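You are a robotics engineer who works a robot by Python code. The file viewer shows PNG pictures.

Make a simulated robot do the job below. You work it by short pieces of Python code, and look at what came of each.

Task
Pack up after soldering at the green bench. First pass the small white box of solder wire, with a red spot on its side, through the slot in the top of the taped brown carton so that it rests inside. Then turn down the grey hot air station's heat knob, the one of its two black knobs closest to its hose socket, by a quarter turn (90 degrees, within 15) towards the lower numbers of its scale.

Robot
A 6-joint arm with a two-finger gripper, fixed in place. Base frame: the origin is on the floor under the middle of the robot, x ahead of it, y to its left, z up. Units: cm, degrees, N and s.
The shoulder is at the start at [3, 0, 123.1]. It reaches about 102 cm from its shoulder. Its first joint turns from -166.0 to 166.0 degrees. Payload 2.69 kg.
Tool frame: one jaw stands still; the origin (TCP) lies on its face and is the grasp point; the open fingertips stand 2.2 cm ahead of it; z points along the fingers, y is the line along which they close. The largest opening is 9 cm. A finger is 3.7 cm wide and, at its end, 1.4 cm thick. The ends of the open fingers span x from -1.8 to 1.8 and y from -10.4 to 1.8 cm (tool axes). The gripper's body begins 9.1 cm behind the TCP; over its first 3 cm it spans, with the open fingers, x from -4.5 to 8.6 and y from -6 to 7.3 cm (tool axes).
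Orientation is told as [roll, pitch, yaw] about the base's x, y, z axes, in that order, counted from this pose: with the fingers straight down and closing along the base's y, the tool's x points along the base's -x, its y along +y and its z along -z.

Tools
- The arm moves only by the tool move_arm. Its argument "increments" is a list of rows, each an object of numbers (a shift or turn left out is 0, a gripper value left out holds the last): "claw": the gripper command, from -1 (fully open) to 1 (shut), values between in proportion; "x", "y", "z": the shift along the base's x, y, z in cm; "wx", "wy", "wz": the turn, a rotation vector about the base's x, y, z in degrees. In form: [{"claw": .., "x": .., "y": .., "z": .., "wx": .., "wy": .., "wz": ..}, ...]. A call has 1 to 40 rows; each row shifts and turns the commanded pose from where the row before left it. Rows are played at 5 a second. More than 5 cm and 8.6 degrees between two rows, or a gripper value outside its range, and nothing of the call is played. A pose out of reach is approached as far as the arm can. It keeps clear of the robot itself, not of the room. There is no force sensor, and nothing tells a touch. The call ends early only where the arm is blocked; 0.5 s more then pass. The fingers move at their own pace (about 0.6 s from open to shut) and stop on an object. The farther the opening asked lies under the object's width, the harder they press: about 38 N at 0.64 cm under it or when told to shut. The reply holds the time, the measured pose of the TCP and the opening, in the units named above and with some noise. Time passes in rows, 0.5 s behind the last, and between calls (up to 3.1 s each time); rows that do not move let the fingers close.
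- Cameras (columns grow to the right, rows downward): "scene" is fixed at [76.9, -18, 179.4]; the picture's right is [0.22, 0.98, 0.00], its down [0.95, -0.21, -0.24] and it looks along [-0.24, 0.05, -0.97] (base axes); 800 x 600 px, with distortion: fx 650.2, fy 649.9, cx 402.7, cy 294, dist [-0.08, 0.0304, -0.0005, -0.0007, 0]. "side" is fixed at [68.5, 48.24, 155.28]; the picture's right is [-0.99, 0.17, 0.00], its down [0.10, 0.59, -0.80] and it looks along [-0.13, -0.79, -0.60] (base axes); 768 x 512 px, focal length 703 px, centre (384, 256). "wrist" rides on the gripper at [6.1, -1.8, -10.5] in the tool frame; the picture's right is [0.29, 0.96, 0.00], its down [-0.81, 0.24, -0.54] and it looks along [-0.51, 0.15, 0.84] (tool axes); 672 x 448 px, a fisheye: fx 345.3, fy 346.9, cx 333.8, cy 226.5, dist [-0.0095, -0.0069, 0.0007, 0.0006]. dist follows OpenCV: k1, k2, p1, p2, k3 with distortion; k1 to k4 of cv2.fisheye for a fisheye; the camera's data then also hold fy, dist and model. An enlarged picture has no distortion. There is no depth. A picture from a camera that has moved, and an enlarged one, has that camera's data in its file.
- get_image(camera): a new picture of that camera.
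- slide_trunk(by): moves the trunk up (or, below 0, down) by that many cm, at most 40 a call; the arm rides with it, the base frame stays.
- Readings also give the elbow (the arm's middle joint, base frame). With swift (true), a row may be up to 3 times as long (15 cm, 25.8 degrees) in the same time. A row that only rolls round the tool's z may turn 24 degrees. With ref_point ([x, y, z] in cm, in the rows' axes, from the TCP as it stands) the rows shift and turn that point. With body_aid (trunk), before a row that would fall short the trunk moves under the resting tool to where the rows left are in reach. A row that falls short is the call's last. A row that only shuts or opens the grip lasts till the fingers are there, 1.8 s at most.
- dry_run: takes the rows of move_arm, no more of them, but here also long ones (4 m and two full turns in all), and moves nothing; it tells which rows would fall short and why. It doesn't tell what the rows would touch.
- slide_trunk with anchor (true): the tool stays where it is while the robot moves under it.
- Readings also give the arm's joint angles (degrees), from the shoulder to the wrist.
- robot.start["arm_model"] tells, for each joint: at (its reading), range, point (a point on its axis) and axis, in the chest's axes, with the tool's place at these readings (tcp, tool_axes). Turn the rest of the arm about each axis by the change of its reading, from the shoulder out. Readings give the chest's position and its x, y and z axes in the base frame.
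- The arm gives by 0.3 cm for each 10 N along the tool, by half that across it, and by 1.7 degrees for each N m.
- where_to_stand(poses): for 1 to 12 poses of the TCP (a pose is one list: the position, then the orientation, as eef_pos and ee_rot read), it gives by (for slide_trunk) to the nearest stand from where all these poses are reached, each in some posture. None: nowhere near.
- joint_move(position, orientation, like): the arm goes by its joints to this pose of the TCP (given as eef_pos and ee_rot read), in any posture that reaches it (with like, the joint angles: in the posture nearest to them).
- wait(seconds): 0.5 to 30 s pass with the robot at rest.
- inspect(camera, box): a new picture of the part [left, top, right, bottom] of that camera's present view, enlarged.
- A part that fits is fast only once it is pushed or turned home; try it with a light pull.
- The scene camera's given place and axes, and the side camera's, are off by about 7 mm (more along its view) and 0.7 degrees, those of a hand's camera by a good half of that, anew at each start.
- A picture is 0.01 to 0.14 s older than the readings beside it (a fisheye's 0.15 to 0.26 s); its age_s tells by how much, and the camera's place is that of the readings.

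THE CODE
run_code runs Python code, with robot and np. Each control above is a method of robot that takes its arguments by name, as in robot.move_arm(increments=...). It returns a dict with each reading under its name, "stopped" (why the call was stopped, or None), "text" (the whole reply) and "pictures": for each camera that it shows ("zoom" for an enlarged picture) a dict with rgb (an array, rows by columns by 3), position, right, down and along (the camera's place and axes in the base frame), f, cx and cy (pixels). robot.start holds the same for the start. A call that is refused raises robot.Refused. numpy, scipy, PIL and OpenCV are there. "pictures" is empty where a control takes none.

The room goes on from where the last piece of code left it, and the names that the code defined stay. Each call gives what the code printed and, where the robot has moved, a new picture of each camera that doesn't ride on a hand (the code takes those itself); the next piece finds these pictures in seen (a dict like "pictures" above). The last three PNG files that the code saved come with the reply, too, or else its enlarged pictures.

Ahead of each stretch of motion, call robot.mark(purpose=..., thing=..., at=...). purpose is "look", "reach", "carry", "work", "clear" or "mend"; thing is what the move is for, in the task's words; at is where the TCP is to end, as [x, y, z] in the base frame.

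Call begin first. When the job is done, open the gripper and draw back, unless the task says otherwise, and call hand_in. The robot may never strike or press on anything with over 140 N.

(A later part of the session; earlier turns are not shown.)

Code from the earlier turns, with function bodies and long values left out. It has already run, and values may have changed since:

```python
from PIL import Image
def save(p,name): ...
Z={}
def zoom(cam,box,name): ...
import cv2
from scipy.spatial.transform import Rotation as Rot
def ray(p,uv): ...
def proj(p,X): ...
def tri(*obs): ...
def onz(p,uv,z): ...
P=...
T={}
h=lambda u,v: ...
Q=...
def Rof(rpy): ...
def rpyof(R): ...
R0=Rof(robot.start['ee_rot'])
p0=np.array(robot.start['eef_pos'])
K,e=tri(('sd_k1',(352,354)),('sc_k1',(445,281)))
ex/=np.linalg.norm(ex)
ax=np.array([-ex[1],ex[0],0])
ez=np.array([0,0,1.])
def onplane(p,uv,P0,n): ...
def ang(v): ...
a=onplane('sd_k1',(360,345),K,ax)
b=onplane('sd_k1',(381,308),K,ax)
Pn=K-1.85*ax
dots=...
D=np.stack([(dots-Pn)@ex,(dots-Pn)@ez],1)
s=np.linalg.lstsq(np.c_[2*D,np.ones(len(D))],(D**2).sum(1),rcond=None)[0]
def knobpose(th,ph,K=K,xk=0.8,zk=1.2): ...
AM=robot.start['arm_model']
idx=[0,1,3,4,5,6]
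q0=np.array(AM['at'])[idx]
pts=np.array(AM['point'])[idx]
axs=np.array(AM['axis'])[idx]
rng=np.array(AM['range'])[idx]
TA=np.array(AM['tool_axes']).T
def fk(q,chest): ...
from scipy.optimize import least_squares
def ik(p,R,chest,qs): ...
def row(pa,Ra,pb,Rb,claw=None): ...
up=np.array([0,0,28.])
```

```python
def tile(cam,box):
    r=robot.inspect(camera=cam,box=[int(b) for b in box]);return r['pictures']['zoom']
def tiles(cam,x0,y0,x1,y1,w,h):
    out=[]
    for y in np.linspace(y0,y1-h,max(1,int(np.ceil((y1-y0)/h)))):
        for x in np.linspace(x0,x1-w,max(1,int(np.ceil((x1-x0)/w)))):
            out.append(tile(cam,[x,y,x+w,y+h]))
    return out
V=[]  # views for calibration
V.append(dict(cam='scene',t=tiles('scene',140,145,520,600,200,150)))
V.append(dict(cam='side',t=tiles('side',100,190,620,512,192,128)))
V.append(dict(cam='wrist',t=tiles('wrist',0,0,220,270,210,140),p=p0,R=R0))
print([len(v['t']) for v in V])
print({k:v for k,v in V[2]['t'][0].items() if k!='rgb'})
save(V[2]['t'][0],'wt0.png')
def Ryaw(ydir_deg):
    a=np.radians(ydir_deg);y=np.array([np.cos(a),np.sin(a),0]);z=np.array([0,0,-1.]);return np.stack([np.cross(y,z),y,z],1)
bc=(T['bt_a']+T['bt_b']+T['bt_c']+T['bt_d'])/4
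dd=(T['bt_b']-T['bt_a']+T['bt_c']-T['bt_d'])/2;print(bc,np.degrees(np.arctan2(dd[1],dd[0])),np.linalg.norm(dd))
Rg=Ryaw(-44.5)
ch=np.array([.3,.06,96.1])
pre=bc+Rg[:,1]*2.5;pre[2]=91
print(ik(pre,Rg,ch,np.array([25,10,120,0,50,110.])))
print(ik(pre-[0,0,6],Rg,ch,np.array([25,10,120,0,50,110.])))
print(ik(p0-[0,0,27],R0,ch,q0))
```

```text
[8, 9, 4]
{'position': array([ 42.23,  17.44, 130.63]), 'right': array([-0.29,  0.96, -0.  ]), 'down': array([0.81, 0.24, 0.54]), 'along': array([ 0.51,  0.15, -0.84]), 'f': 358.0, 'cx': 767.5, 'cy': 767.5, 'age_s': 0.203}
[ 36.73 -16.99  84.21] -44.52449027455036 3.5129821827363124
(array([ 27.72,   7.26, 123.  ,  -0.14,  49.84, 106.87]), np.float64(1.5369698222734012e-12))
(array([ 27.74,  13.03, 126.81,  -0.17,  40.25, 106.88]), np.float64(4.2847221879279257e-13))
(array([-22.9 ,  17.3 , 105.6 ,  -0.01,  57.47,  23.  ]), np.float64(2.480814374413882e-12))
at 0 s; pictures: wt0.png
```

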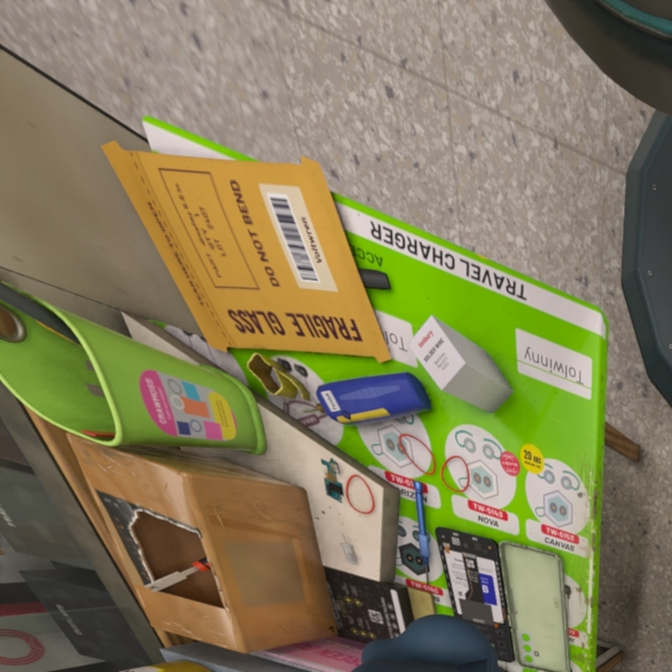

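```python
from scipy.spatial.transform import Slerp
S=dict(p=p0.copy(),R=Rof([0,0,0]),claw=-1.)
def cl(gap): return 1-2*gap/9.
def plan(wps,vl=4.0,va=7.5,ease=True,start=None):
    # wps: list of (p,R,claw); path through them with eased speed
    st=start or S
    P=[st['p']]+[np.array(w[0],float) for w in wps];Rs=[st['R']]+[w[1] for w in wps];C=[st['claw']]
    for w in wps:C.append(C[-1] if w[2] is None else w[2])
    L=[0]
    for i in range(len(wps)):
        a=np.degrees(Rot.from_matrix(Rs[i+1]@Rs[i].T).magnitude())
        L.append(L[-1]+max(np.linalg.norm(P[i+1]-P[i])/vl,a/va,1e-4))
    L=np.array(L);n=max(1,int(np.ceil(L[-1])))
    while True:
        w=np.ones(n)
        if ease and n>=3:
            w[0]=w[-1]=0.45
            if n>=6:w[1]=w[-2]=0.8
        if L[-1]/w.sum()<=1.0001:break
        n+=1
    s=np.clip(np.cumsum(w)/w.sum()*L[-1],0,L[-1])
    sl=Slerp(L,Rot.from_matrix(np.array(Rs)));P=np.array(P)
    out=[];pa,Ra=st['p'],st['R'];rows=[]
    for t in s:
        p=np.array([np.interp(t,L,P[:,k]) for k in range(3)]);R=sl(t).as_matrix();c=float(np.interp(t,L,C))
        rows.append(row(pa,Ra,p,R,c));out.append((p,R,c));pa,Ra=p,R
    return rows,out
LOG=[]
def play(rows,out):
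    r=robot.move_arm(increments=rows)
    S['p'],S['R'],S['claw']=out[-1]
    S['r']=r;LOG.append(r)
    Rm=Rof(r['ee_rot'])
    print('stopped',r['stopped'],'t',r['time_s'],'pos',r['eef_pos'],'err',np.array(r['eef_pos'])-S['p'],'roterr',Rot.from_matrix(Rm@S['R'].T).as_rotvec(degrees=True),'gap',r['finger_gap'],'q',r['joint angles'],'chest',r['chest position'])
    return r
def go(wps,**k): return play(*plan(wps,**k))
robot.mark(purpose='reach',thing='small white box of solder wire',at=[float(v) for v in pre])
r=robot.slide_trunk(by=-27);print(r['text'])
S['p']=np.array(r['eef_pos']);S['R']=Rof(r['ee_rot'])
rows,out=plan([(pre,Rg,cl(5.6))],va=8.3)
print(len(rows),robot.dry_run(increments=rows)['text'])
r=play(rows,out)
print(r['pictures'].keys())
w=robot.get_image(camera='wrist')['pictures']['wrist'];save(w,'w1.png');Z['w1']=w
```

```text
time_s: 3.8
eef_pos: [48.2, 19.06, 93.03]
ee_rot: [-0.1, 0.2, -0.1]
finger_gap: 8.99
joint angles: [-22.9, 16.5, 0.0, 106.6, -0.1, 56.9, 23.0]
elbow: [16.79, 5.88, 134.28]
trunk travel left (down, up): [-3.0, 51.0]
chest position: [0.25, 0.05, 96.37]
chest axes: [[1.0, 0.0, -0.0024], [0.0, 1.0, -0.0009], [0.0024, 0.0009, 1.0]]
18 every row is in reach
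stopped None t 8.4 pos [38.45, -18.76, 91.02] err [-0.06 -0.02  0.02] roterr [-0.21  0.07  0.  ] gap 5.72 q [27.8, 6.8, 0.0, 123.4, -0.2, 49.8, 106.9] chest [0.16, 0.03, 96.26]
dict_keys([])
at 8 s; pictures: scene, side, w1.png
```

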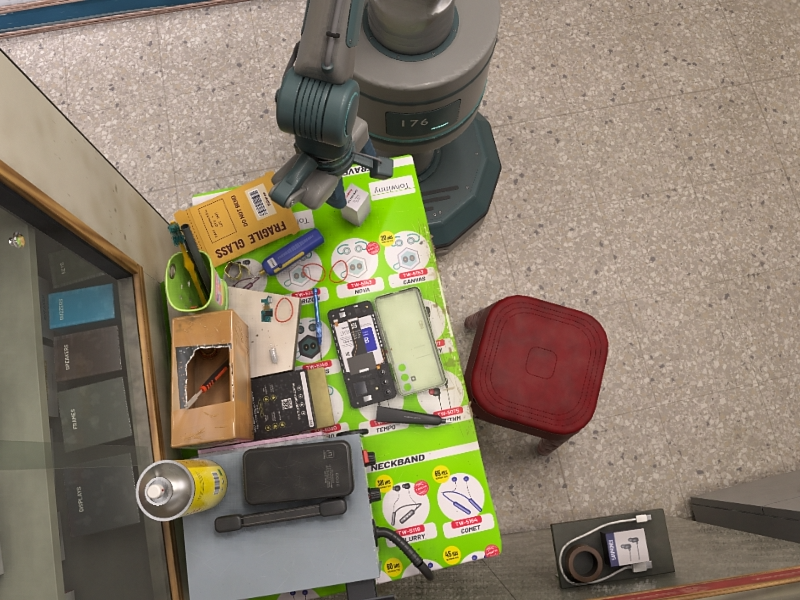

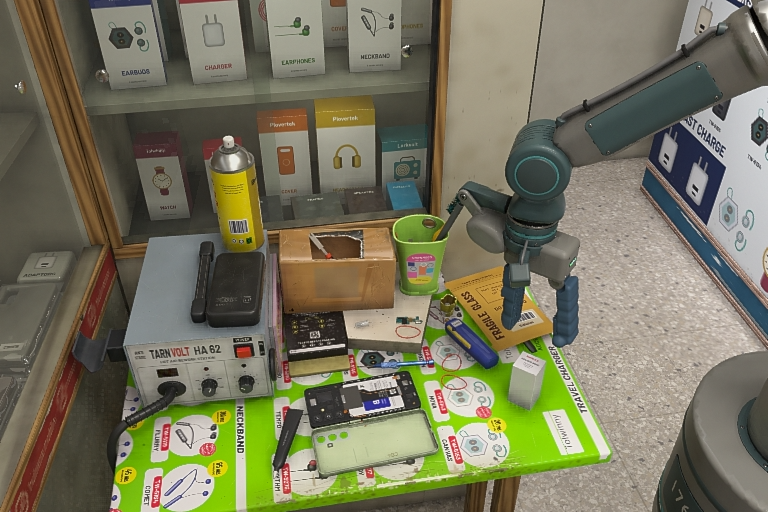

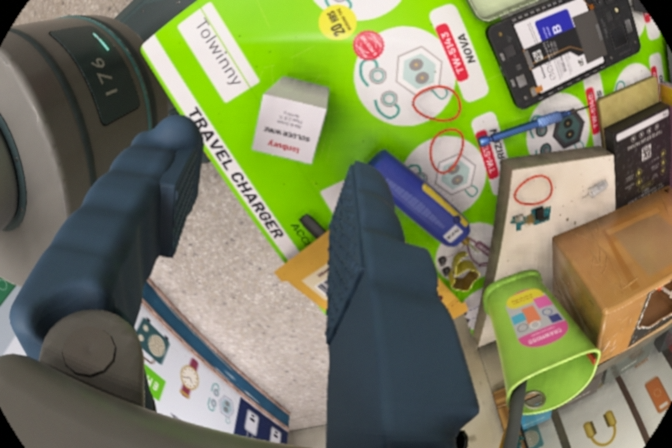

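```python
r=S['r'];p1=np.array(r['eef_pos']);R1=Rof(r['ee_rot'])
def gam(p,name,g=0.65,sc=1.5):
    a=np.array(p['rgb']).astype(float)/255
    im=Image.fromarray((np.clip(a**g,0,1)*255).astype(np.uint8));im=im.resize((int(im.width*sc),int(im.height*sc)),Image.LANCZOS);im.save(name+'.png')
Z['h1sc']=tile('scene',[255,110,405,230]);gam(Z['h1sc'],'h1sc',sc=2)
Z['h1sd']=tile('side',[440,165,600,360]);gam(Z['h1sd'],'h1sd',sc=2)
Z['w1b']=tile('wrist',[235,65,395,200]);save(Z['w1b'],'w1b.png')
V.append(dict(cam='wrist',t=tiles('wrist',130,0,672,420,180,140),p=p1,R=R1))
```

```text
at 8 s; pictures: h1sc.png, h1sd.png, w1b.png
```

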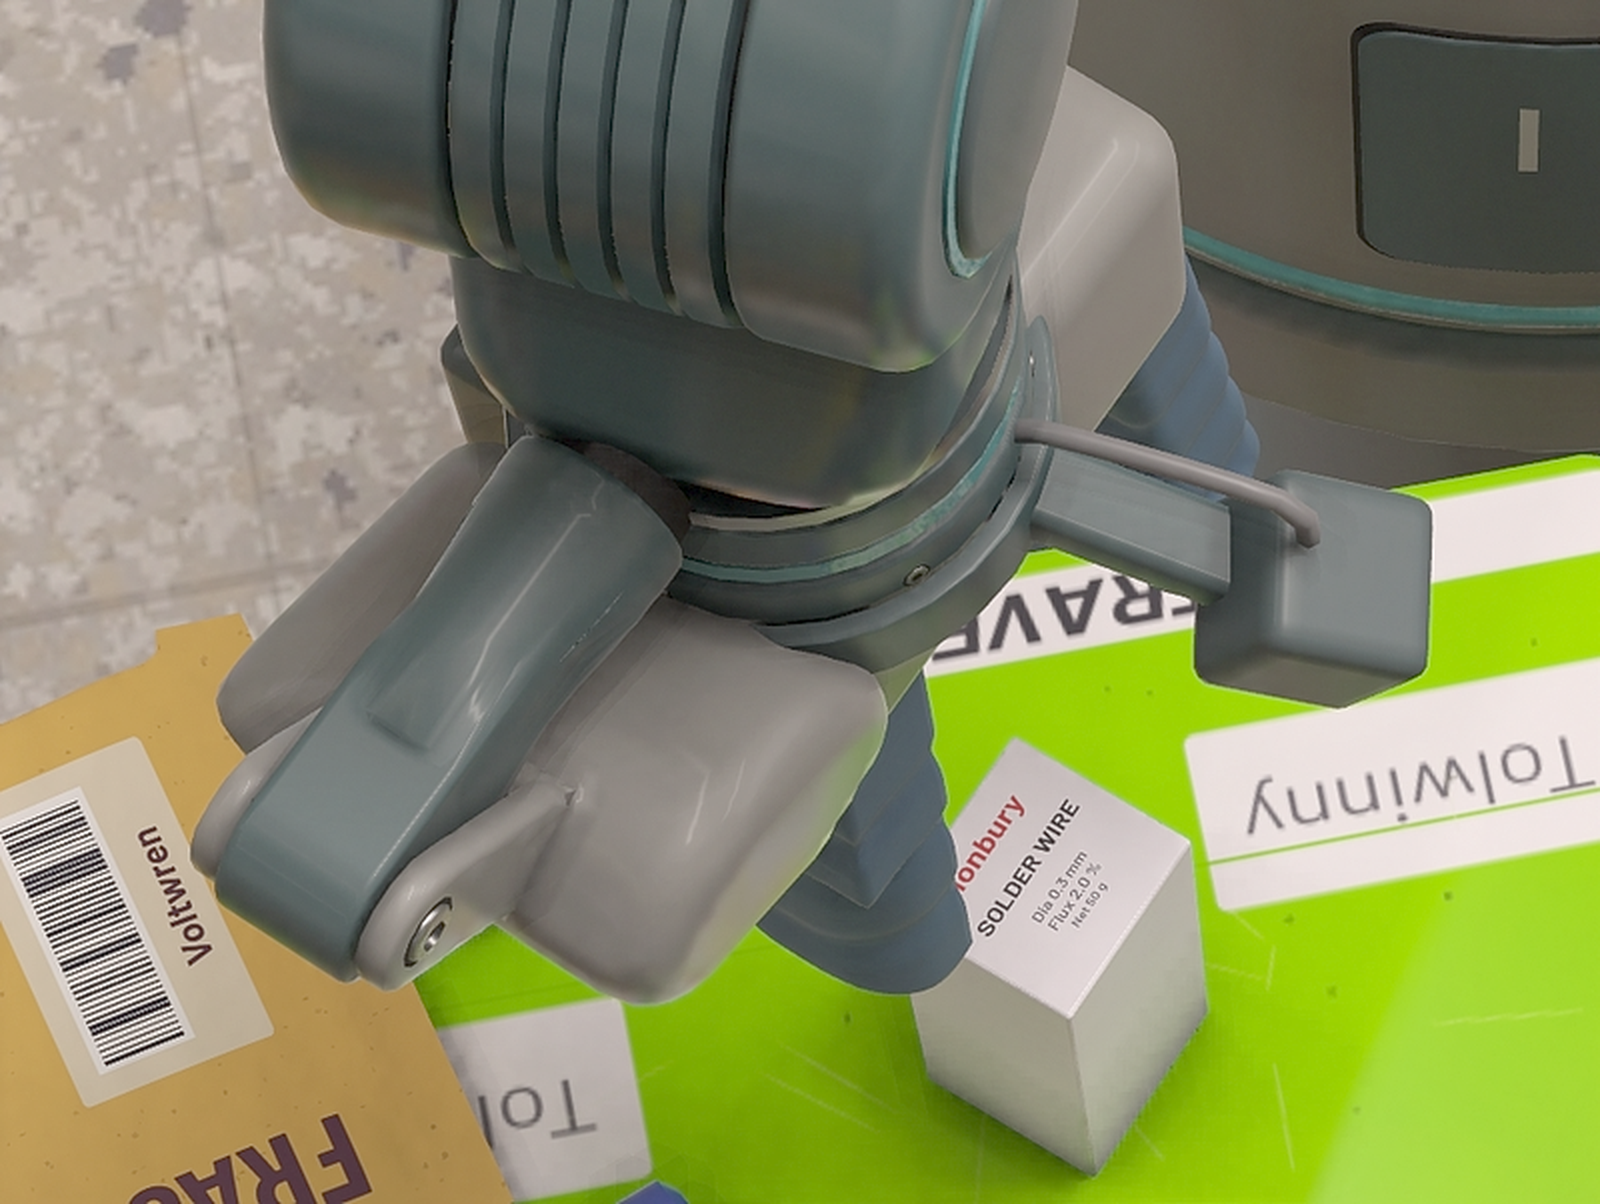

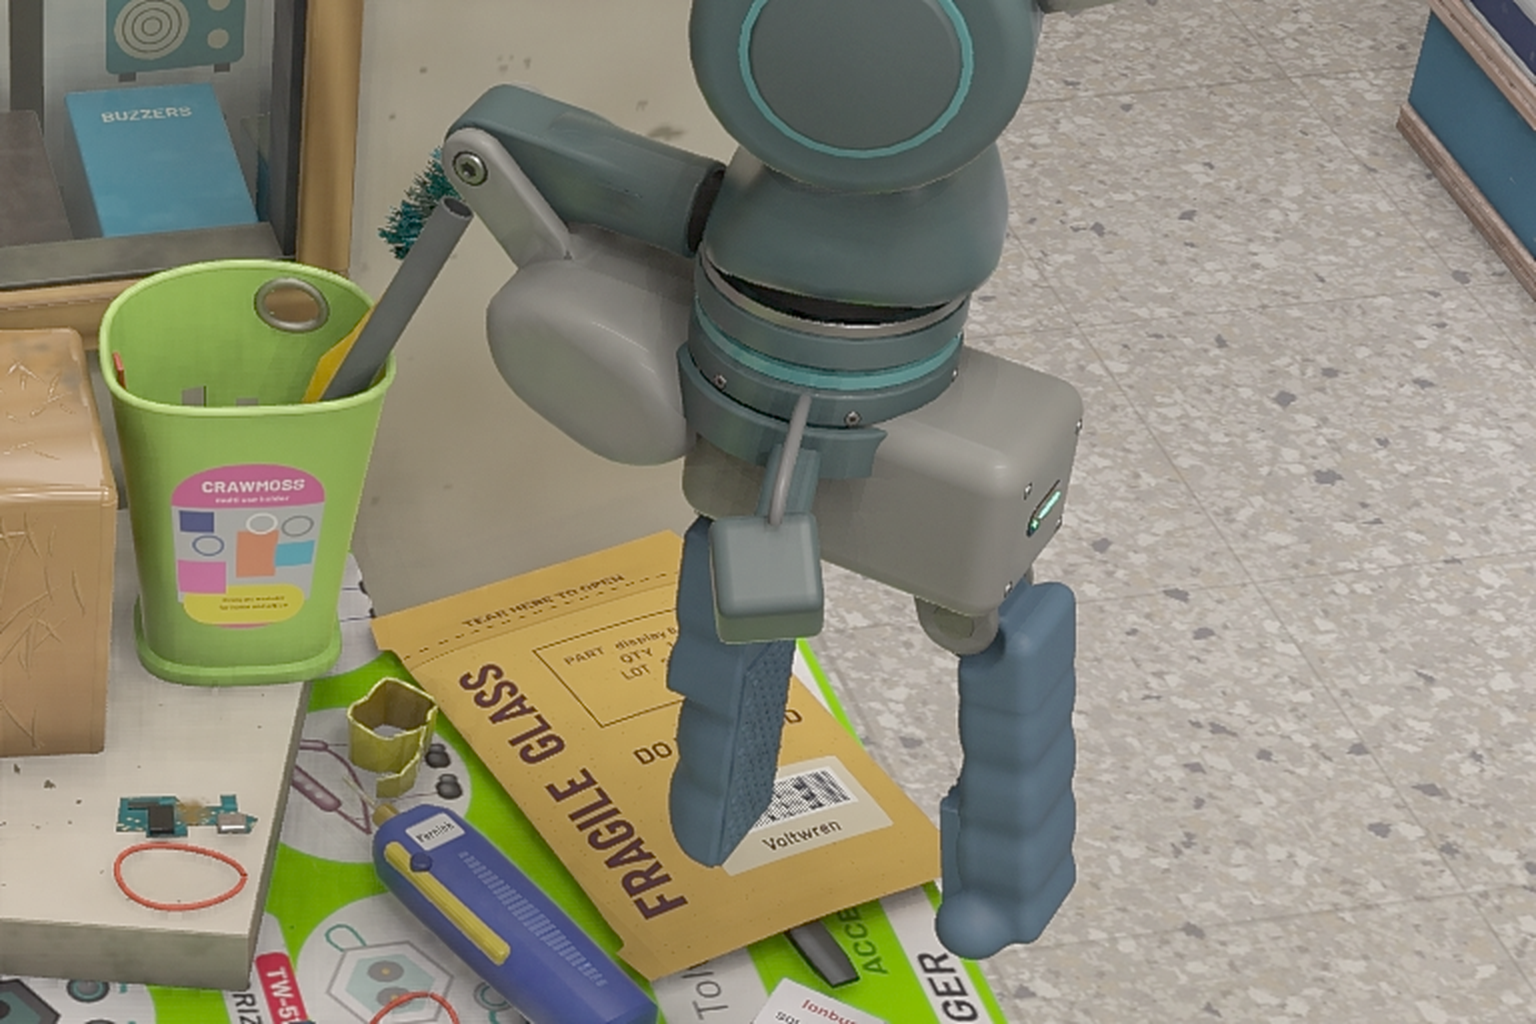

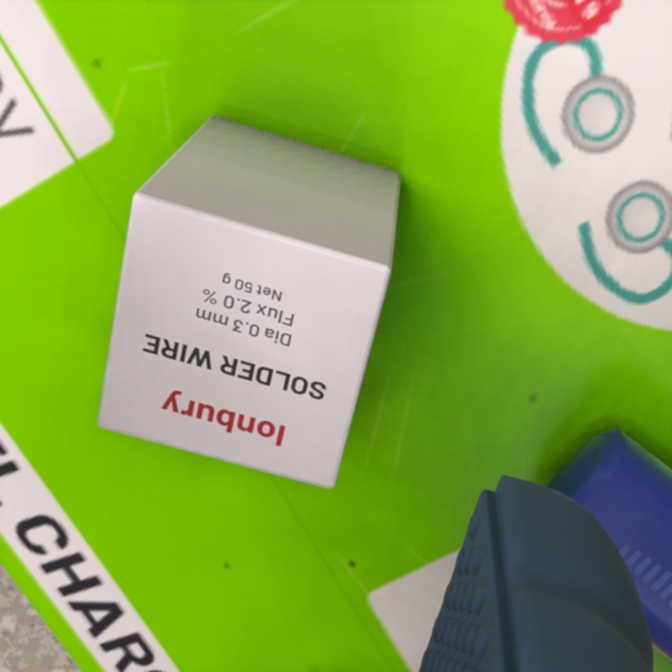

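```python
import scipy.sparse as sp
RES=0.04
X0,X1,Y0,Y1=26,98,-52,-4
def Hplane(t,z):
    Rc=np.stack([t['right'],t['down'],t['along']]);Kc=np.array([[t['f'],0,t['cx']],[0,t.get('fy',t['f']),t['cy']],[0,0,1.]])
    o=np.array([X0,Y0,z])-t['position']
    return Kc@Rc@np.stack([[0,RES,0],[RES,0,0],o],1)   # plane px (col=y,row=x) -> tile px
def ortho(v,z=76.9):
    W,Hh=int((Y1-Y0)/RES),int((X1-X0)/RES)
    img=np.zeros((Hh,W,3),np.uint8);best=np.zeros((Hh,W))
    gx,gy=np.meshgrid(np.arange(W),np.arange(Hh))
    for t in v['t']:
        H=Hplane(t,z);a=np.array(t['rgb']).astype(np.uint8)
        w_=H[2,0]*gx+H[2,1]*gy+H[2,2]
        u=(H[0,0]*gx+H[0,1]*gy+H[0,2])/w_;vv=(H[1,0]*gx+H[1,1]*gy+H[1,2])/w_
        m=(w_>0)&(u>1)&(vv>1)&(u<a.shape[1]-2)&(vv<a.shape[0]-2)&(a.size>0)
        q=m*t['f']
        wi=cv2.remap(a,u.astype(np.float32),vv.astype(np.float32),cv2.INTER_LINEAR)
        s=(q>best)&(wi.sum(2)>0);img[s]=wi[s];best[s]=q[s]
    return img,best>0
sift=cv2.SIFT_create(contrastThreshold=0.02)
def feats(v):
    v['o'],m=ortho(v);g=cv2.cvtColor(v['o'],cv2.COLOR_RGB2GRAY)
    kp,de=sift.detectAndCompute(g,cv2.erode(m.astype(np.uint8),np.ones((15,15))))
    v['kp']=np.array([k.pt for k in kp]);v['de']=de
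def match(a,b):
    mm=cv2.BFMatcher().knnMatch(a['de'],b['de'],k=2)
    g=[(m.queryIdx,m.trainIdx) for m,n in mm if m.distance<0.8*n.distance and np.linalg.norm(a['kp'][m.queryIdx]-b['kp'][m.trainIdx])<4/RES]
    if len(g)<15:return None
    g=np.array(g);A=a['kp'][g[:,0]];B=b['kp'][g[:,1]]
    H,inl=cv2.findHomography(A,B,cv2.RANSAC,2.0)
    if H is None:return None
    inl=inl.ravel()>0
    if inl.sum()<15:return None
    f=lambda A:np.c_[X0+A[:,1]*RES,Y0+A[:,0]*RES,np.full(len(A),76.9)]
    return f(A[inl]),f(B[inl])
for v in V:feats(v)
M={}
def matchall():
  for i in range(len(V)):
    for j in range(i+1,len(V)):
        if (i,j) in M:continue
        m=match(V[i],V[j]);M[i,j]=m
        if m is not None:print(i,j,len(m[0]),(m[1]-m[0]).mean(0),m[0].min(0),m[0].max(0))
matchall()
Image.fromarray(np.hstack([v['o'] for v in V])).resize((1920,720)).save('orth.png')
```

```text
0 1 1587 [-0.18  0.4   0.  ] [ 27.99 -39.08  76.9 ] [93.95 -6.12 76.9 ]
0 2 349 [0.2 2.5 0. ] [ 28.11 -31.31  76.9 ] [94.06 -6.65 76.9 ]
0 3 607 [-0.19  0.65  0.  ] [ 28.11 -39.08  76.9 ] [72.82 -5.98 76.9 ]
1 2 421 [0.3  2.25 0.  ] [ 27.94 -37.07  76.9 ] [93.68 -6.23 76.9 ]
1 3 639 [-0.14  0.54  0.  ] [ 28.3  -46.09  76.9 ] [76.24 -5.9  76.9 ]
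2 3 258 [-0.56 -1.75  0.  ] [ 29.05 -42.2   76.9 ] [65.85 -4.45 76.9 ]
at 8 s; pictures: orth.png
```

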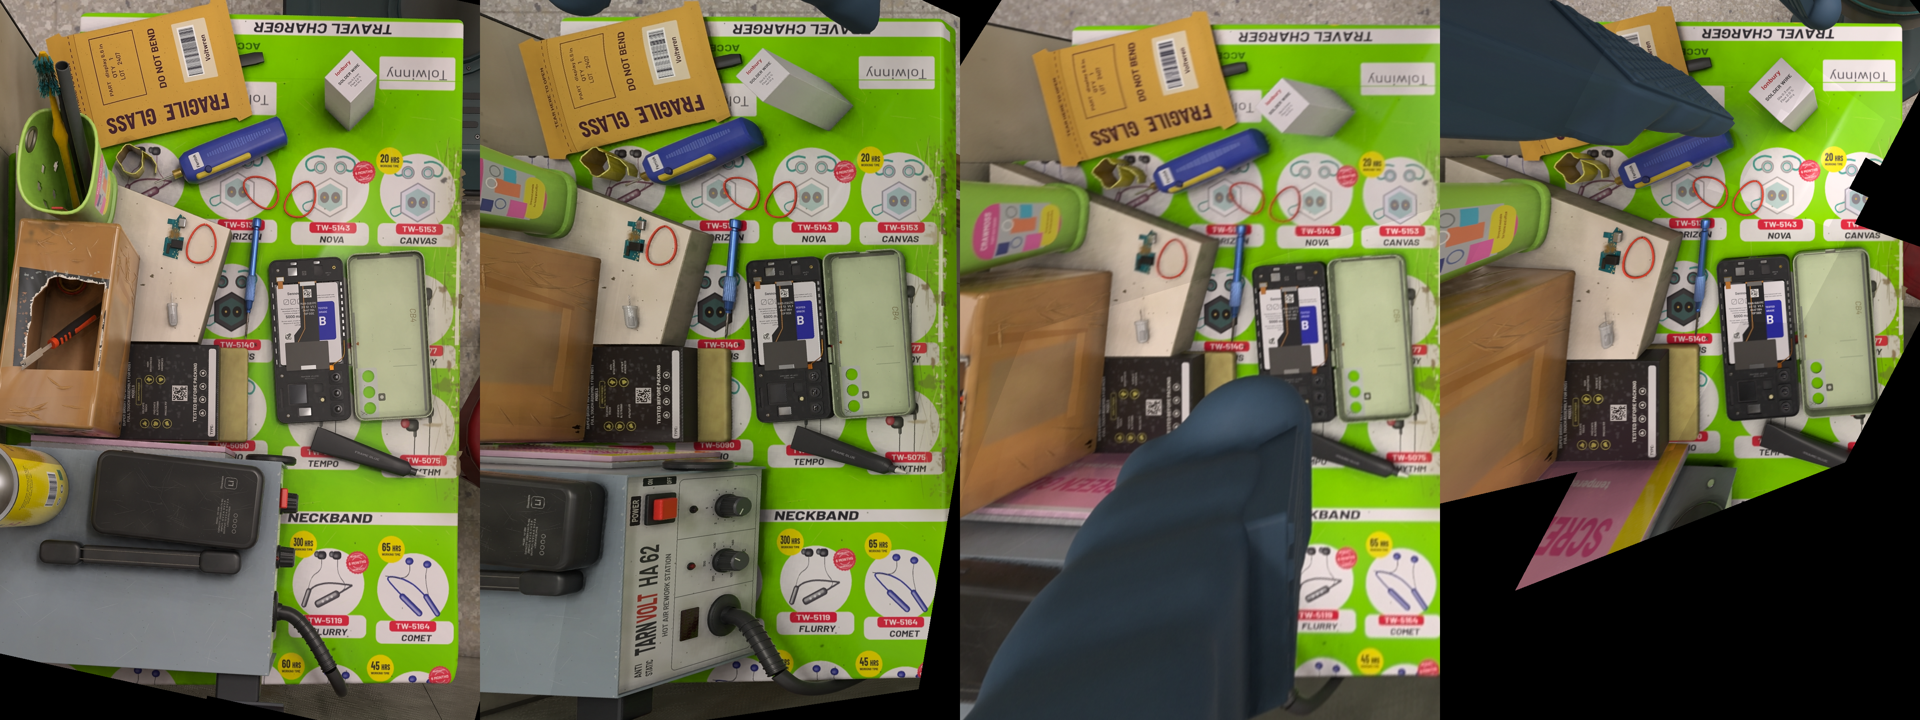

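```python
NOM={c:robot.start['pictures'][c] for c in ('scene','side')}
def corr(x,cam,vi=None):
    # returns (dR, dt): corrected dir = dR@d ; corrected origin = o+dt
    if cam in('scene','side'):
        k=0 if cam=='scene' else 6
        return Rot.from_rotvec(np.radians(x[k+3:k+6])).as_matrix(),x[k:k+3]
    R=V[vi]['R'] if isinstance(vi,(int,np.integer)) else vi
    dR=Rot.from_rotvec(R@np.radians(x[15:18])).as_matrix();dt=R@x[12:15]
    if isinstance(vi,(int,np.integer)) and 19+6*(vi-2)+6<=len(x):
        e=x[19+6*(vi-2):25+6*(vi-2)]
        dR=Rot.from_rotvec(np.radians(e[3:])).as_matrix()@dR;dt=dt+e[:3]
    return dR,dt
def cray(x,vi,o,d):
    dR,dt=corr(x,V[vi]['cam'],vi);return o+dt,d@dR.T
def tri_r(rs):
    A=np.zeros((3,3));b=np.zeros(3)
    for o,d in rs:
        Mx=np.eye(3)-np.outer(d,d);A+=Mx;b+=Mx@o
    X=np.linalg.solve(A,b);return X,np.concatenate([(np.eye(3)-np.outer(d,d))@(X-o) for o,d in rs])
def ob(vi,name,uv): return (vi,)+ray(Z[name],uv)
MP={}
for k,uv in dict(bt_a=(98,426),bt_b=(333,489),bt_c=(390,268),bt_d=(135,193),bb_c=(401,175),bb_d=(215,116)).items():
    MP[k]=[ob(0,*P[k][0]),ob(1,*P[k][1]),ob(3,'w1b',uv)]
for k,(a,b) in Q.items(): MP[k]=[ob(0,'sc_slot',h(*a)),ob(1,'sd_slot',h(*b))]
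# points on the hand: list of (view, ray, hand pose)
HP={}
HP['bolt']=[ob(0,'h1sc',h(432,935))+(p1,R1),ob(1,'h1sd',h(470,167))+(p1,R1),ob(1,'sd_grip',(704,226))+(p0,R0)]
HP['scr_a']=[ob(0,'sc_grip',(394,75))+(p0,R0),ob(1,'h1sd',h(1079,425))+(p1,R1)]
HP['scr_b']=[ob(0,'sc_grip',(345,148))+(p0,R0),ob(1,'h1sd',h(1060,524))+(p1,R1)]
HP['scr_c']=[ob(0,'sc_grip',(431,177))+(p0,R0),ob(1,'h1sd',h(1028,490))+(p1,R1)]
HP['scr_d']=[ob(0,'sc_grip',(380,246))+(p0,R0),ob(1,'h1sd',h(1008,587))+(p1,R1)]
HP['ring']=[ob(0,'h1sc',h(916,575))+(p1,R1),ob(1,'h1sd',h(720,381))+(p1,R1)]
def hp_tri(x,obs):
    rs=[]
    for vi,o,d,p,R in obs:
        o,d=cray(x,vi,o,d);rs.append((R.T@(o-p),R.T@d))
    return tri_r(rs)
rs_=np.random.RandomState(0)
def solve(useH=None):
    pairs=[]
    for (i,j),m in M.items():
        if m is None:continue
        s=rs_.permutation(len(m[0]))[:120];e=[]
        for vi,A in((i,m[0][s]),(j,m[1][s])):
            o=np.array(V[vi]['t'][0]['position']);d=A-o;e.append((vi,o,d/np.linalg.norm(d,axis=1)[:,None]))
        pairs.append(e)
    nw=len(V)-2
    sig=np.r_[[.7]*6,[.7]*6,[.4]*6,[5],np.tile([.06]*3+[.12]*3,nw)]
    def f(x):
        out=[]
        for e in pairs:
            Xs=[]
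            for vi,o,d in e:
                o,d=cray(x,vi,o,d);Xs.append(o+d*((76.9+x[18]-o[2])/d[:,2])[:,None])
            z_=((Xs[0]-Xs[1])[:,:2]/0.06).ravel();out.append(z_/(1+z_**2)**.25)
        for k,obs in MP.items(): out.append(tri_r([cray(x,*o) for o in obs])[1]/0.03)
        for k,obs in HP.items():
            if useH is None or k in useH: out.append(hp_tri(x,obs)[1]/0.08)
        out.append(x/sig)
        return np.concatenate(out)
    s=least_squares(f,np.zeros(len(sig)));x=s.x;sd=np.sqrt(np.diag(np.linalg.inv(s.jac.T@s.jac)))
    print('cost',s.cost,len(s.fun))
    for n,a in(('scene',0),('side',6),('wrist',12)):print(n,x[a:a+6],'+-',sd[a:a+6])
    print('table',76.9+x[18],sd[18]);print(x[19:].reshape(-1,6))
    return x
X=solve([])
for k,obs in HP.items():print(k,*hp_tri(X,obs))
for k,obs in MP.items():
    a,e=tri_r([cray(X,*o) for o in obs]);print(k,a,np.abs(e).max().round(2))
```

```text
cost 74.83023735375764 1591
scene [-0.34  0.19 -0.62  0.58 -0.2   0.53] +- [0.17 0.26 0.34 0.1  0.04 0.27]
side [ 0.23  0.83  0.14  0.33 -0.16 -0.23] +- [0.25 0.21 0.32 0.04 0.04 0.27]
wrist [ 0.31 -0.15 -0.16  0.43  0.07  0.27] +- [0.09 0.08 0.32 0.09 0.09 0.27]
table 75.92570388865063 0.35514115765073007
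[[-0.   -0.01 -0.01 -0.04 -0.01 -0.04]
 [ 0.   -0.    0.01  0.01 -0.02  0.02]]
bolt [  0.51   8.63 -15.34] [-0.66 -0.01 -0.24 -0.14 -0.67  0.28  0.8   0.68 -0.05]
scr_a [  0.66  -6.78 -14.36] [-0.02  0.13 -0.08  0.02 -0.13  0.08]
scr_b [  0.66  -6.8  -11.52] [-0.02  0.11 -0.06  0.02 -0.11  0.06]
scr_c [ -0.57  -5.24 -11.41] [ 0.03 -0.2   0.12 -0.03  0.2  -0.12]
scr_d [-0.58 -5.23 -8.42] [ 0.03 -0.2   0.11 -0.03  0.2  -0.11]
ring [  3.04   1.14 -13.91] [-0. -0. -0.  0.  0.  0.]
bt_a [ 34.2  -16.18  83.27] 0.02
bt_b [ 36.74 -18.64  83.27] 0.02
bt_c [ 39.05 -16.22  83.27] 0.02
bt_d [ 36.49 -13.79  83.22] 0.01
bb_c [ 39.06 -16.25  75.97] 0.02
bb_d [ 36.52 -13.79  75.94] 0.06
tipA [ 64.41 -44.87  89.18] 0.02
tipB [ 64.88 -44.85  88.83] 0.0
shA [ 62.72 -43.67  87.05] 0.01
shB [ 63.31 -43.63  86.62] 0.0
neck [ 62.25 -43.1   85.84] 0.0
blk [ 55.9  -45.16  88.66] 0.0
s1 [ 58.62 -43.88  88.59] 0.01
s2 [ 56.94 -42.53  88.6 ] 0.0
s3 [ 56.71 -41.72  88.6 ] 0.01
s4 [ 57.31 -37.74  88.57] 0.0
s5 [ 64.91 -38.69  88.56] 0.0
at 8 s; pictures: none, as the robot has not moved
```

```python
HP['bolt']=HP['bolt'][:2]
HP['scr_a']=[ob(0,'sc_grip',(394,75))+(p0,R0),ob(1,'h1sd',h(1028,490))+(p1,R1)]
HP['scr_b']=[ob(0,'sc_grip',(345,148))+(p0,R0),ob(1,'h1sd',h(1008,587))+(p1,R1)]
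HP['scr_c']=[ob(0,'sc_grip',(431,177))+(p0,R0),ob(1,'h1sd',h(1079,425))+(p1,R1)]
HP['scr_d']=[ob(0,'sc_grip',(380,246))+(p0,R0),ob(1,'h1sd',h(1060,524))+(p1,R1)]
HP['pad']=[ob(0,'sc_grip',(395,437))+(p0,R0)]
HP.pop('pad')
HP['tip+x']=[ob(3,'w1b',(499,476))+(p1,R1),ob(1,'h1sd',h(718,866))+(p1,R1)]
for k,obs in HP.items():print(k,*hp_tri(X,obs))
X=solve([k for k in HP if k!='tip+x'])
for k,obs in HP.items():print(k,*hp_tri(X,obs))
for k,obs in MP.items():
    a,e=tri_r([cray(X,*o) for o in obs]);print(k,a,np.abs(e).max().round(2))
def cc(p,cam,vi=None):
    p=dict(Z[p] if isinstance(p,str) else p);dR,dt=corr(X,cam,vi)
    p['position']=p['position']+dt
    for k in('right','down','along'):p[k]=dR@p[k]
    return p
def overlay(p,pts,name,lines=(),g=0.65,sc=2):
    a=np.array(p['rgb']).astype(float)/255
    im=np.array(Image.fromarray((np.clip(a**g,0,1)*255).astype(np.uint8)).resize((int(a.shape[1]*sc),int(a.shape[0]*sc)),Image.LANCZOS))
    f=lambda q:tuple(int(round(v)) for v in np.clip((proj(p,q)[0]+.5)*sc-.5,-1e4,1e4))
    for q in pts:cv2.circle(im,f(q),3,(255,0,0),-1)
    for L in lines:
        for a_,b_ in zip(L[:-1],L[1:]):cv2.line(im,f(a_),f(b_),(255,255,0),1)
    Image.fromarray(im).save(name+'.png')
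fj=np.array([(1.85,0,2.2),(-1.85,0,2.2),(-1.85,0,-3),(1.85,0,-3),(1.85,0,2.2),(1.85,1.8,2.2),(1.85,1.8,-3)])
overlay(cc('h1sd','side'),[p1],'o1',[p1+fj@R1.T])
overlay(cc('sc_grip','scene'),[p0],'o2',[p0+fj@R0.T])
Z['w1f']=tile('wrist',[140,90,440,350])
overlay(cc('w1f','wrist',3),[p1],'o3',[p1+fj@R1.T])
```

```text
bolt [  1.54   8.88 -16.23] [-0.02 -0.02 -0.01  0.02  0.02  0.01]
scr_a [  1.55  -6.03 -12.91] [ 0.   -0.03  0.02 -0.    0.03 -0.02]
scr_b [  1.55  -6.02 -10.02] [ 0.   -0.02  0.01 -0.    0.02 -0.01]
scr_c [ -1.43  -6.04 -12.94] [ 0.   -0.03  0.02 -0.    0.03 -0.02]
scr_d [ -1.43  -6.05 -10.02] [ 0.01 -0.05  0.03 -0.01  0.05 -0.03]
ring [  3.04   1.14 -13.91] [-0. -0. -0.  0.  0.  0.]
tip+x [ 1.89 -0.01  1.88] [-0.03 -0.08  0.    0.03  0.08 -0.  ]
cost 67.40488944432374 1627
scene [-0.38  0.08 -0.63  0.65 -0.22  0.53] +- [0.17 0.25 0.34 0.09 0.04 0.27]
side [ 0.17  0.8   0.14  0.33 -0.18 -0.21] +- [0.25 0.2  0.32 0.04 0.03 0.27]
wrist [ 0.32 -0.16 -0.17  0.41  0.06  0.25] +- [0.09 0.07 0.32 0.09 0.09 0.27]
table 75.95903004966569 0.3517322244451871
[[-0.01 -0.02 -0.01 -0.05 -0.02 -0.04]
 [ 0.01 -0.01  0.02  0.01 -0.02  0.02]]
bolt [  1.51   8.9  -16.22] [-0.02 -0.02 -0.01  0.02  0.02  0.01]
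scr_a [  1.59  -6.06 -12.93] [ 0. -0.  0. -0.  0. -0.]
scr_b [  1.58  -6.05 -10.04] [-0.    0.01 -0.    0.   -0.01  0.  ]
scr_c [ -1.4   -6.07 -12.96] [ 0. -0.  0. -0.  0. -0.]
scr_d [ -1.4   -6.08 -10.04] [ 0.   -0.03  0.02 -0.    0.03 -0.02]
ring [  3.01   1.16 -13.9 ] [-0.   -0.01 -0.    0.    0.01  0.  ]
tip+x [ 1.9  -0.01  1.85] [-0.03 -0.08  0.    0.03  0.08 -0.  ]
bt_a [ 34.21 -16.18  83.29] 0.02
bt_b [ 36.75 -18.65  83.29] 0.02
bt_c [ 39.06 -16.22  83.29] 0.01
bt_d [ 36.5  -13.79  83.25] 0.01
bb_c [ 39.07 -16.25  76.  ] 0.02
bb_d [ 36.53 -13.79  75.97] 0.06
tipA [ 64.41 -44.86  89.21] 0.02
tipB [ 64.88 -44.84  88.85] 0.0
shA [ 62.72 -43.66  87.08] 0.01
shB [ 63.31 -43.62  86.65] 0.0
neck [ 62.26 -43.08  85.86] 0.0
blk [ 55.91 -45.15  88.69] 0.0
s1 [ 58.63 -43.87  88.61] 0.01
s2 [ 56.95 -42.52  88.63] 0.0
s3 [ 56.72 -41.71  88.63] 0.01
s4 [ 57.31 -37.73  88.59] 0.0
s5 [ 64.91 -38.68  88.58] 0.0
at 8 s; pictures: o1.png, o2.png, o3.png
```

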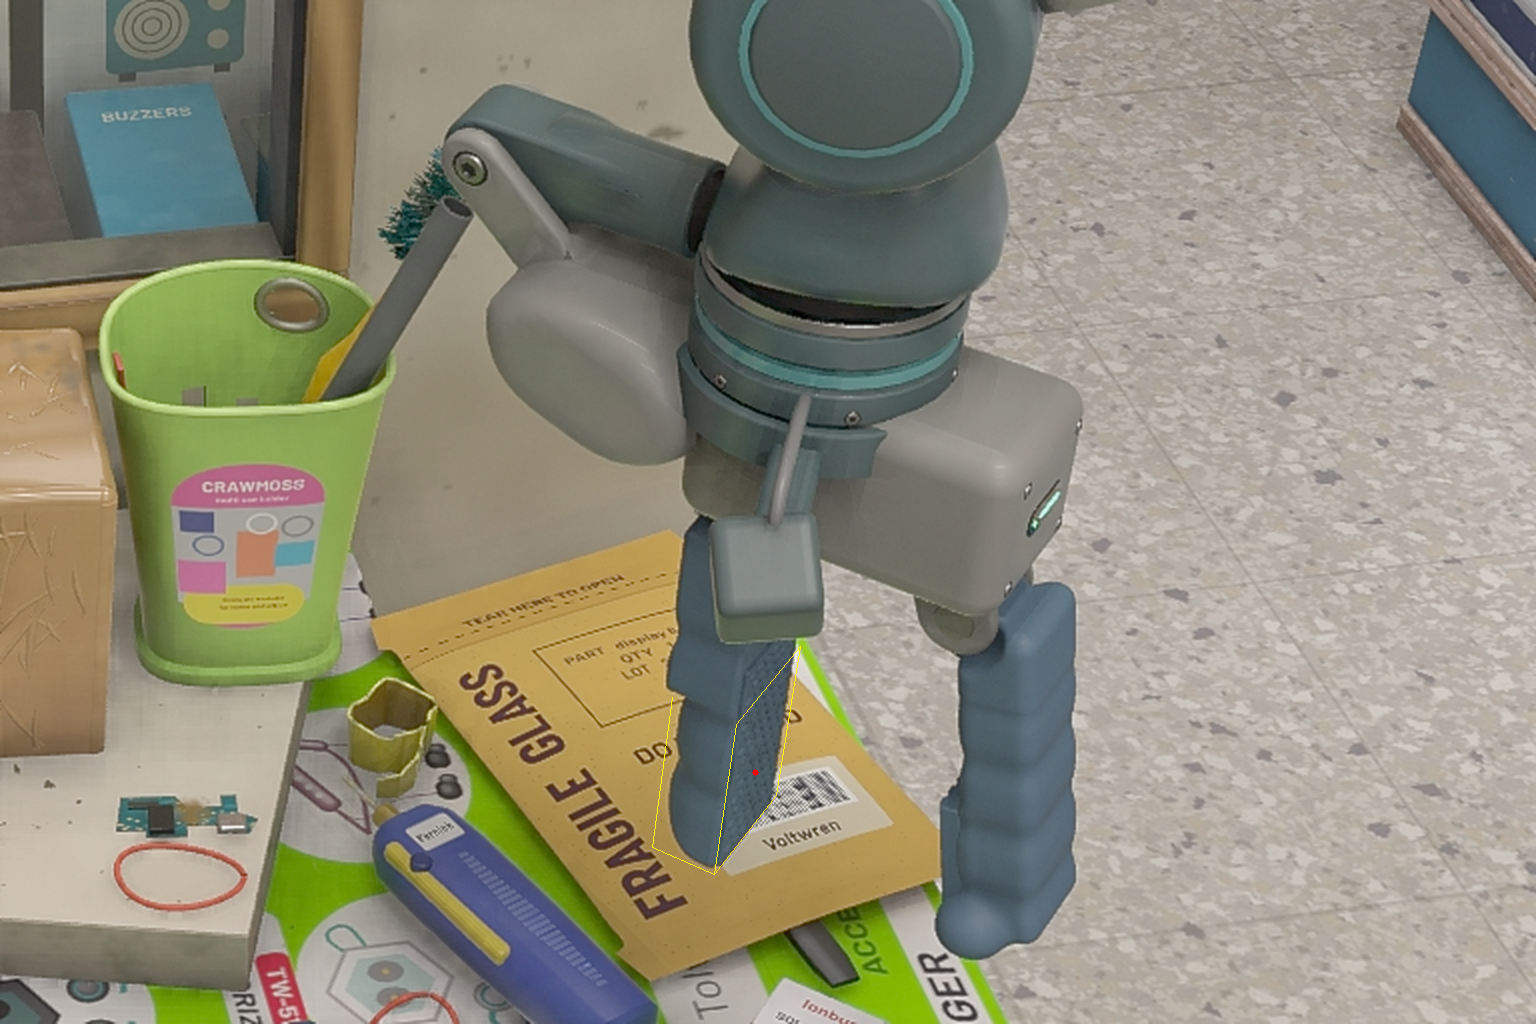

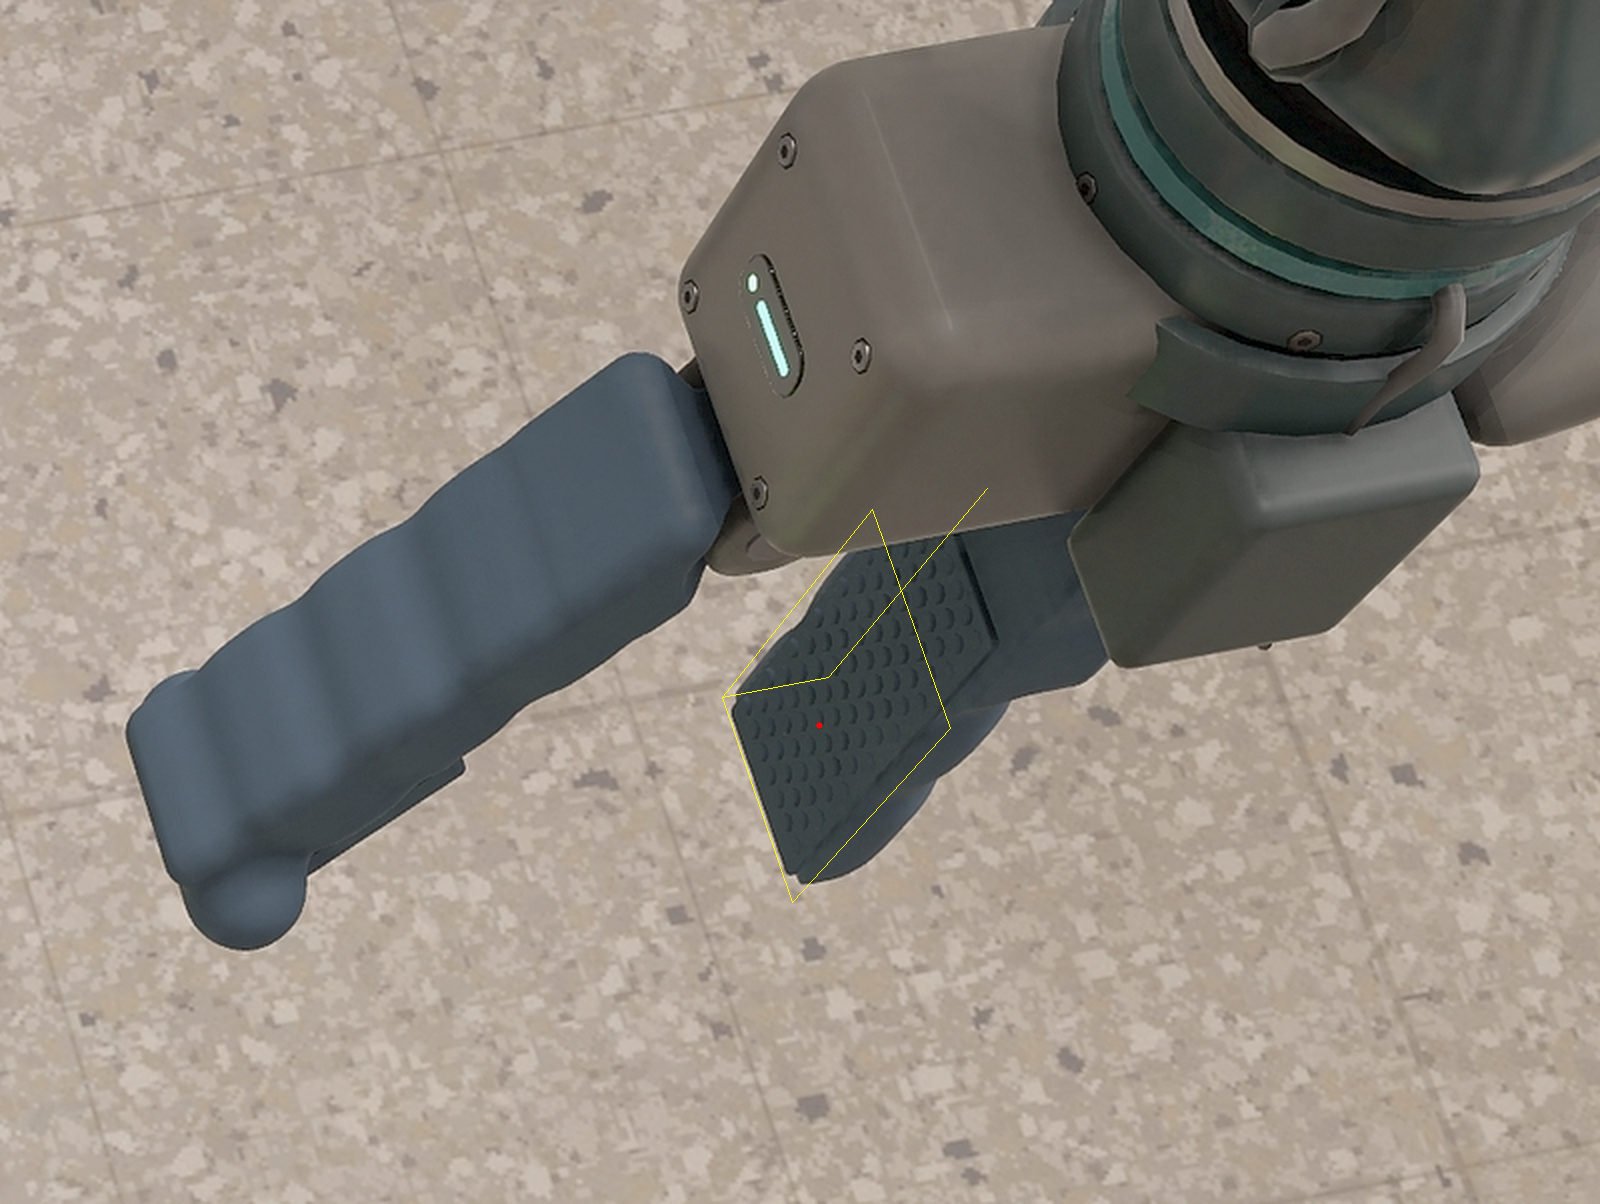

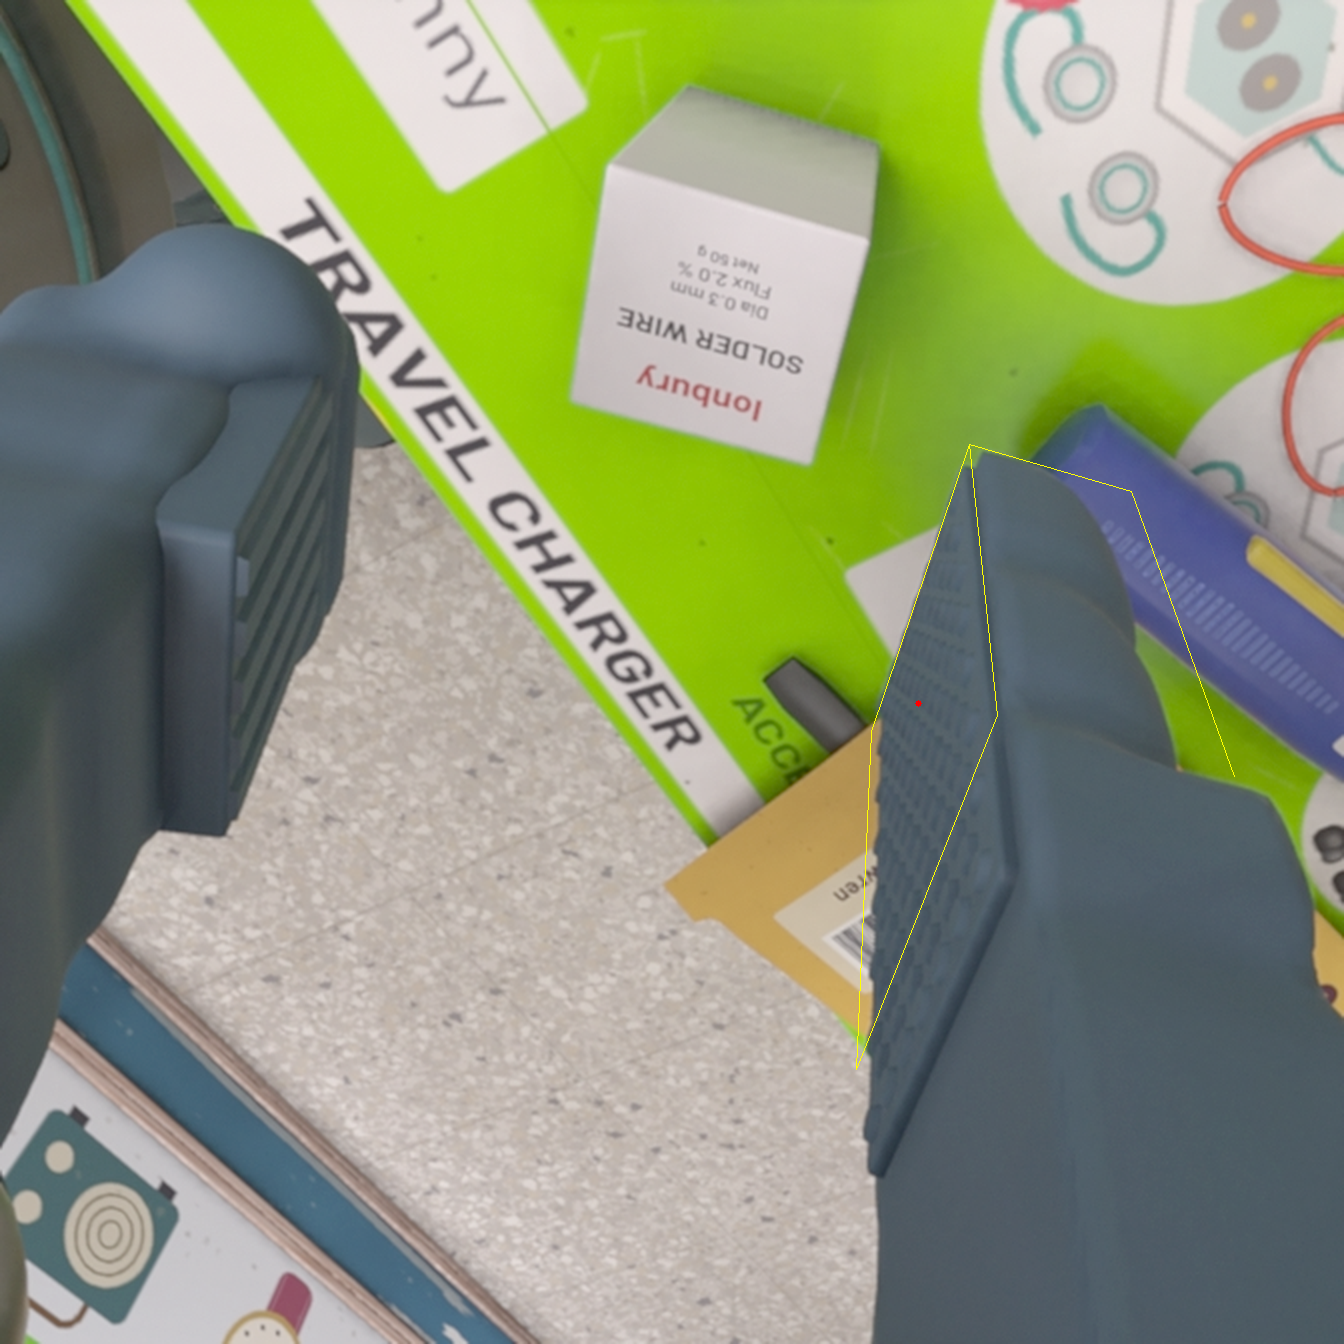

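```python
def tl(Xw,p,R):return R.T@(Xw-p)
sd=cc('h1sd','side');sc=cc('h1sc','scene');wf=cc('w1f','wrist',3);w1=cc('w1','wrist',3)
def t2(*o):
    a,e=tri(*o);return tl(a,p1,R1),np.abs(e).max().round(2)
print('ball',t2((sd,h(975,918)),(wf,h(238,345))), 'r',19/sd['f']*np.linalg.norm(p1-sd['position']),60/wf['f']*12.5)
print('pivot',t2((sd,h(957,622)),(w1,(88,348))))
print('pad top +x',t2((sd,h(945,797)),(wf,h(232,540))))
print('cam corner',t2((sd,h(722,603)),(sc,h(1280,665))),t2((sd,h(820,603)),(sc,h(1425,660))))
print('grey front low',t2((sd,h(660,462)),(sc,h(880,700))))
print('grey back',t2((sd,h(495,320)),(sc,h(660,990))))
# side silhouette on planes of given tool x
for nm,uv,xs in [('link top',(500,88),(-1.3,)),('link end',(445,150),(1.3,0)),('grey out',(488,320),(4.3,3.5)),('grey low',(560,420),(4.3,)),('grey low2',(650,464),(4.3,)),('fj step',(668,688),(2,)),('fj tip',(672,810),(1.7,)),('mj out',(1074,870),(-1.7,)),('mj out2',(1074,600),(-1.7,)),('mj end',(1040,935),(-1,0))]:
    print(nm,[tl(onplane(sd,h(*uv),p1+R1[:,0]*x_,R1[:,0]),p1,R1) for x_ in xs])
g=cc('sc_grip','scene')
print('open ball -x',[tl(onplane(g,h(245,890),p0+R0[:,0]*x_,R0[:,0]),p0,R0) for x_ in(-0.9,-1.1)])
```

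```text
ball (array([ 1.38, -6.72,  0.55]), np.float64(0.1)) r 1.0114417216799885 1.1293479897605783
pivot (array([ 1.25, -4.91, -8.17]), np.float64(0.03))
pad top +x (array([ 1.44, -5.38, -2.84]), np.float64(0.13))
cam corner (array([  6.78,  -1.26, -10.94]), np.float64(0.12)) (array([  7.77,  -2.93, -11.84]), np.float64(0.88))
grey front low (array([  2.94,   2.16, -11.2 ]), np.float64(0.26))
grey back (array([  3.16,   7.16, -13.29]), np.float64(0.13))
link top [array([ -1.3 ,   9.65, -16.79])]
link end [array([  1.3 ,   9.69, -16.33]), array([ -0.  ,  10.36, -15.41])]
grey out [array([  4.3 ,   6.64, -14.22]), array([  3.5 ,   7.04, -13.6 ])]
grey low [array([  4.3 ,   4.52, -12.15])]
grey low2 [array([  4.3 ,   2.09, -11.88])]
fj step [array([ 2.  ,  1.87, -3.39])]
fj tip [array([1.7 , 1.44, 0.81])]
mj out [array([-1.7 , -8.16,  0.46])]
mj out2 [array([-1.7 , -6.73, -7.76])]
mj end [array([-1.  , -7.86,  2.36]), array([ 0.  , -8.12,  1.41])]
open ball -x [array([-0.9 , -9.49,  0.1 ]), array([-1.1 , -9.7 , -0.33])]
at 8 s; pictures: none, as the robot has not moved
```

```python
B={k:tri_r([cray(X,*o) for o in MP[k]])[0] for k in MP}
bc=(B['bt_a']+B['bt_b']+B['bt_c']+B['bt_d'])/4
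Rg=Ryaw(-43.9)
def at(yo,z):
    p=bc+Rg[:,1]*yo;p[2]=z;return p
gp=at(1.82,83.35)
robot.mark(purpose='reach',thing='small white box of solder wire',at=[float(v) for v in gp])
rows,out=plan([(at(2.35,86.3),Rg,None),(at(2.05,83.9),Rg,None),(gp,Rg,cl(5.2))],vl=1.6)
rows+= [dict(claw=cl(5.2)),dict(claw=cl(4.1)),dict(claw=cl(3.0)),dict(claw=cl(3.0))]
out.append((gp,Rg,cl(3.0)))
r=play(rows,out)
p2=np.array(r['eef_pos']);R2=Rof(r['ee_rot'])
Z['w2']=tile('wrist',[170,90,430,330]);gam(Z['w2'],'w2')
Z['h2sd']=tile('side',[480,310,600,420]);gam(Z['h2sd'],'h2sd')
```

```text
stopped None t 11.4 pos [37.89, -17.49, 83.38] err [-0.05 -0.02  0.03] roterr [-0.08  0.35 -0.1 ] gap 3.5 q [26.6, 13.4, 0.0, 129.6, -0.3, 37.1, 107.7] chest [0.19, 0.02, 96.26]
at 11 s; pictures: scene, side, w2.png, h2sd.png
```

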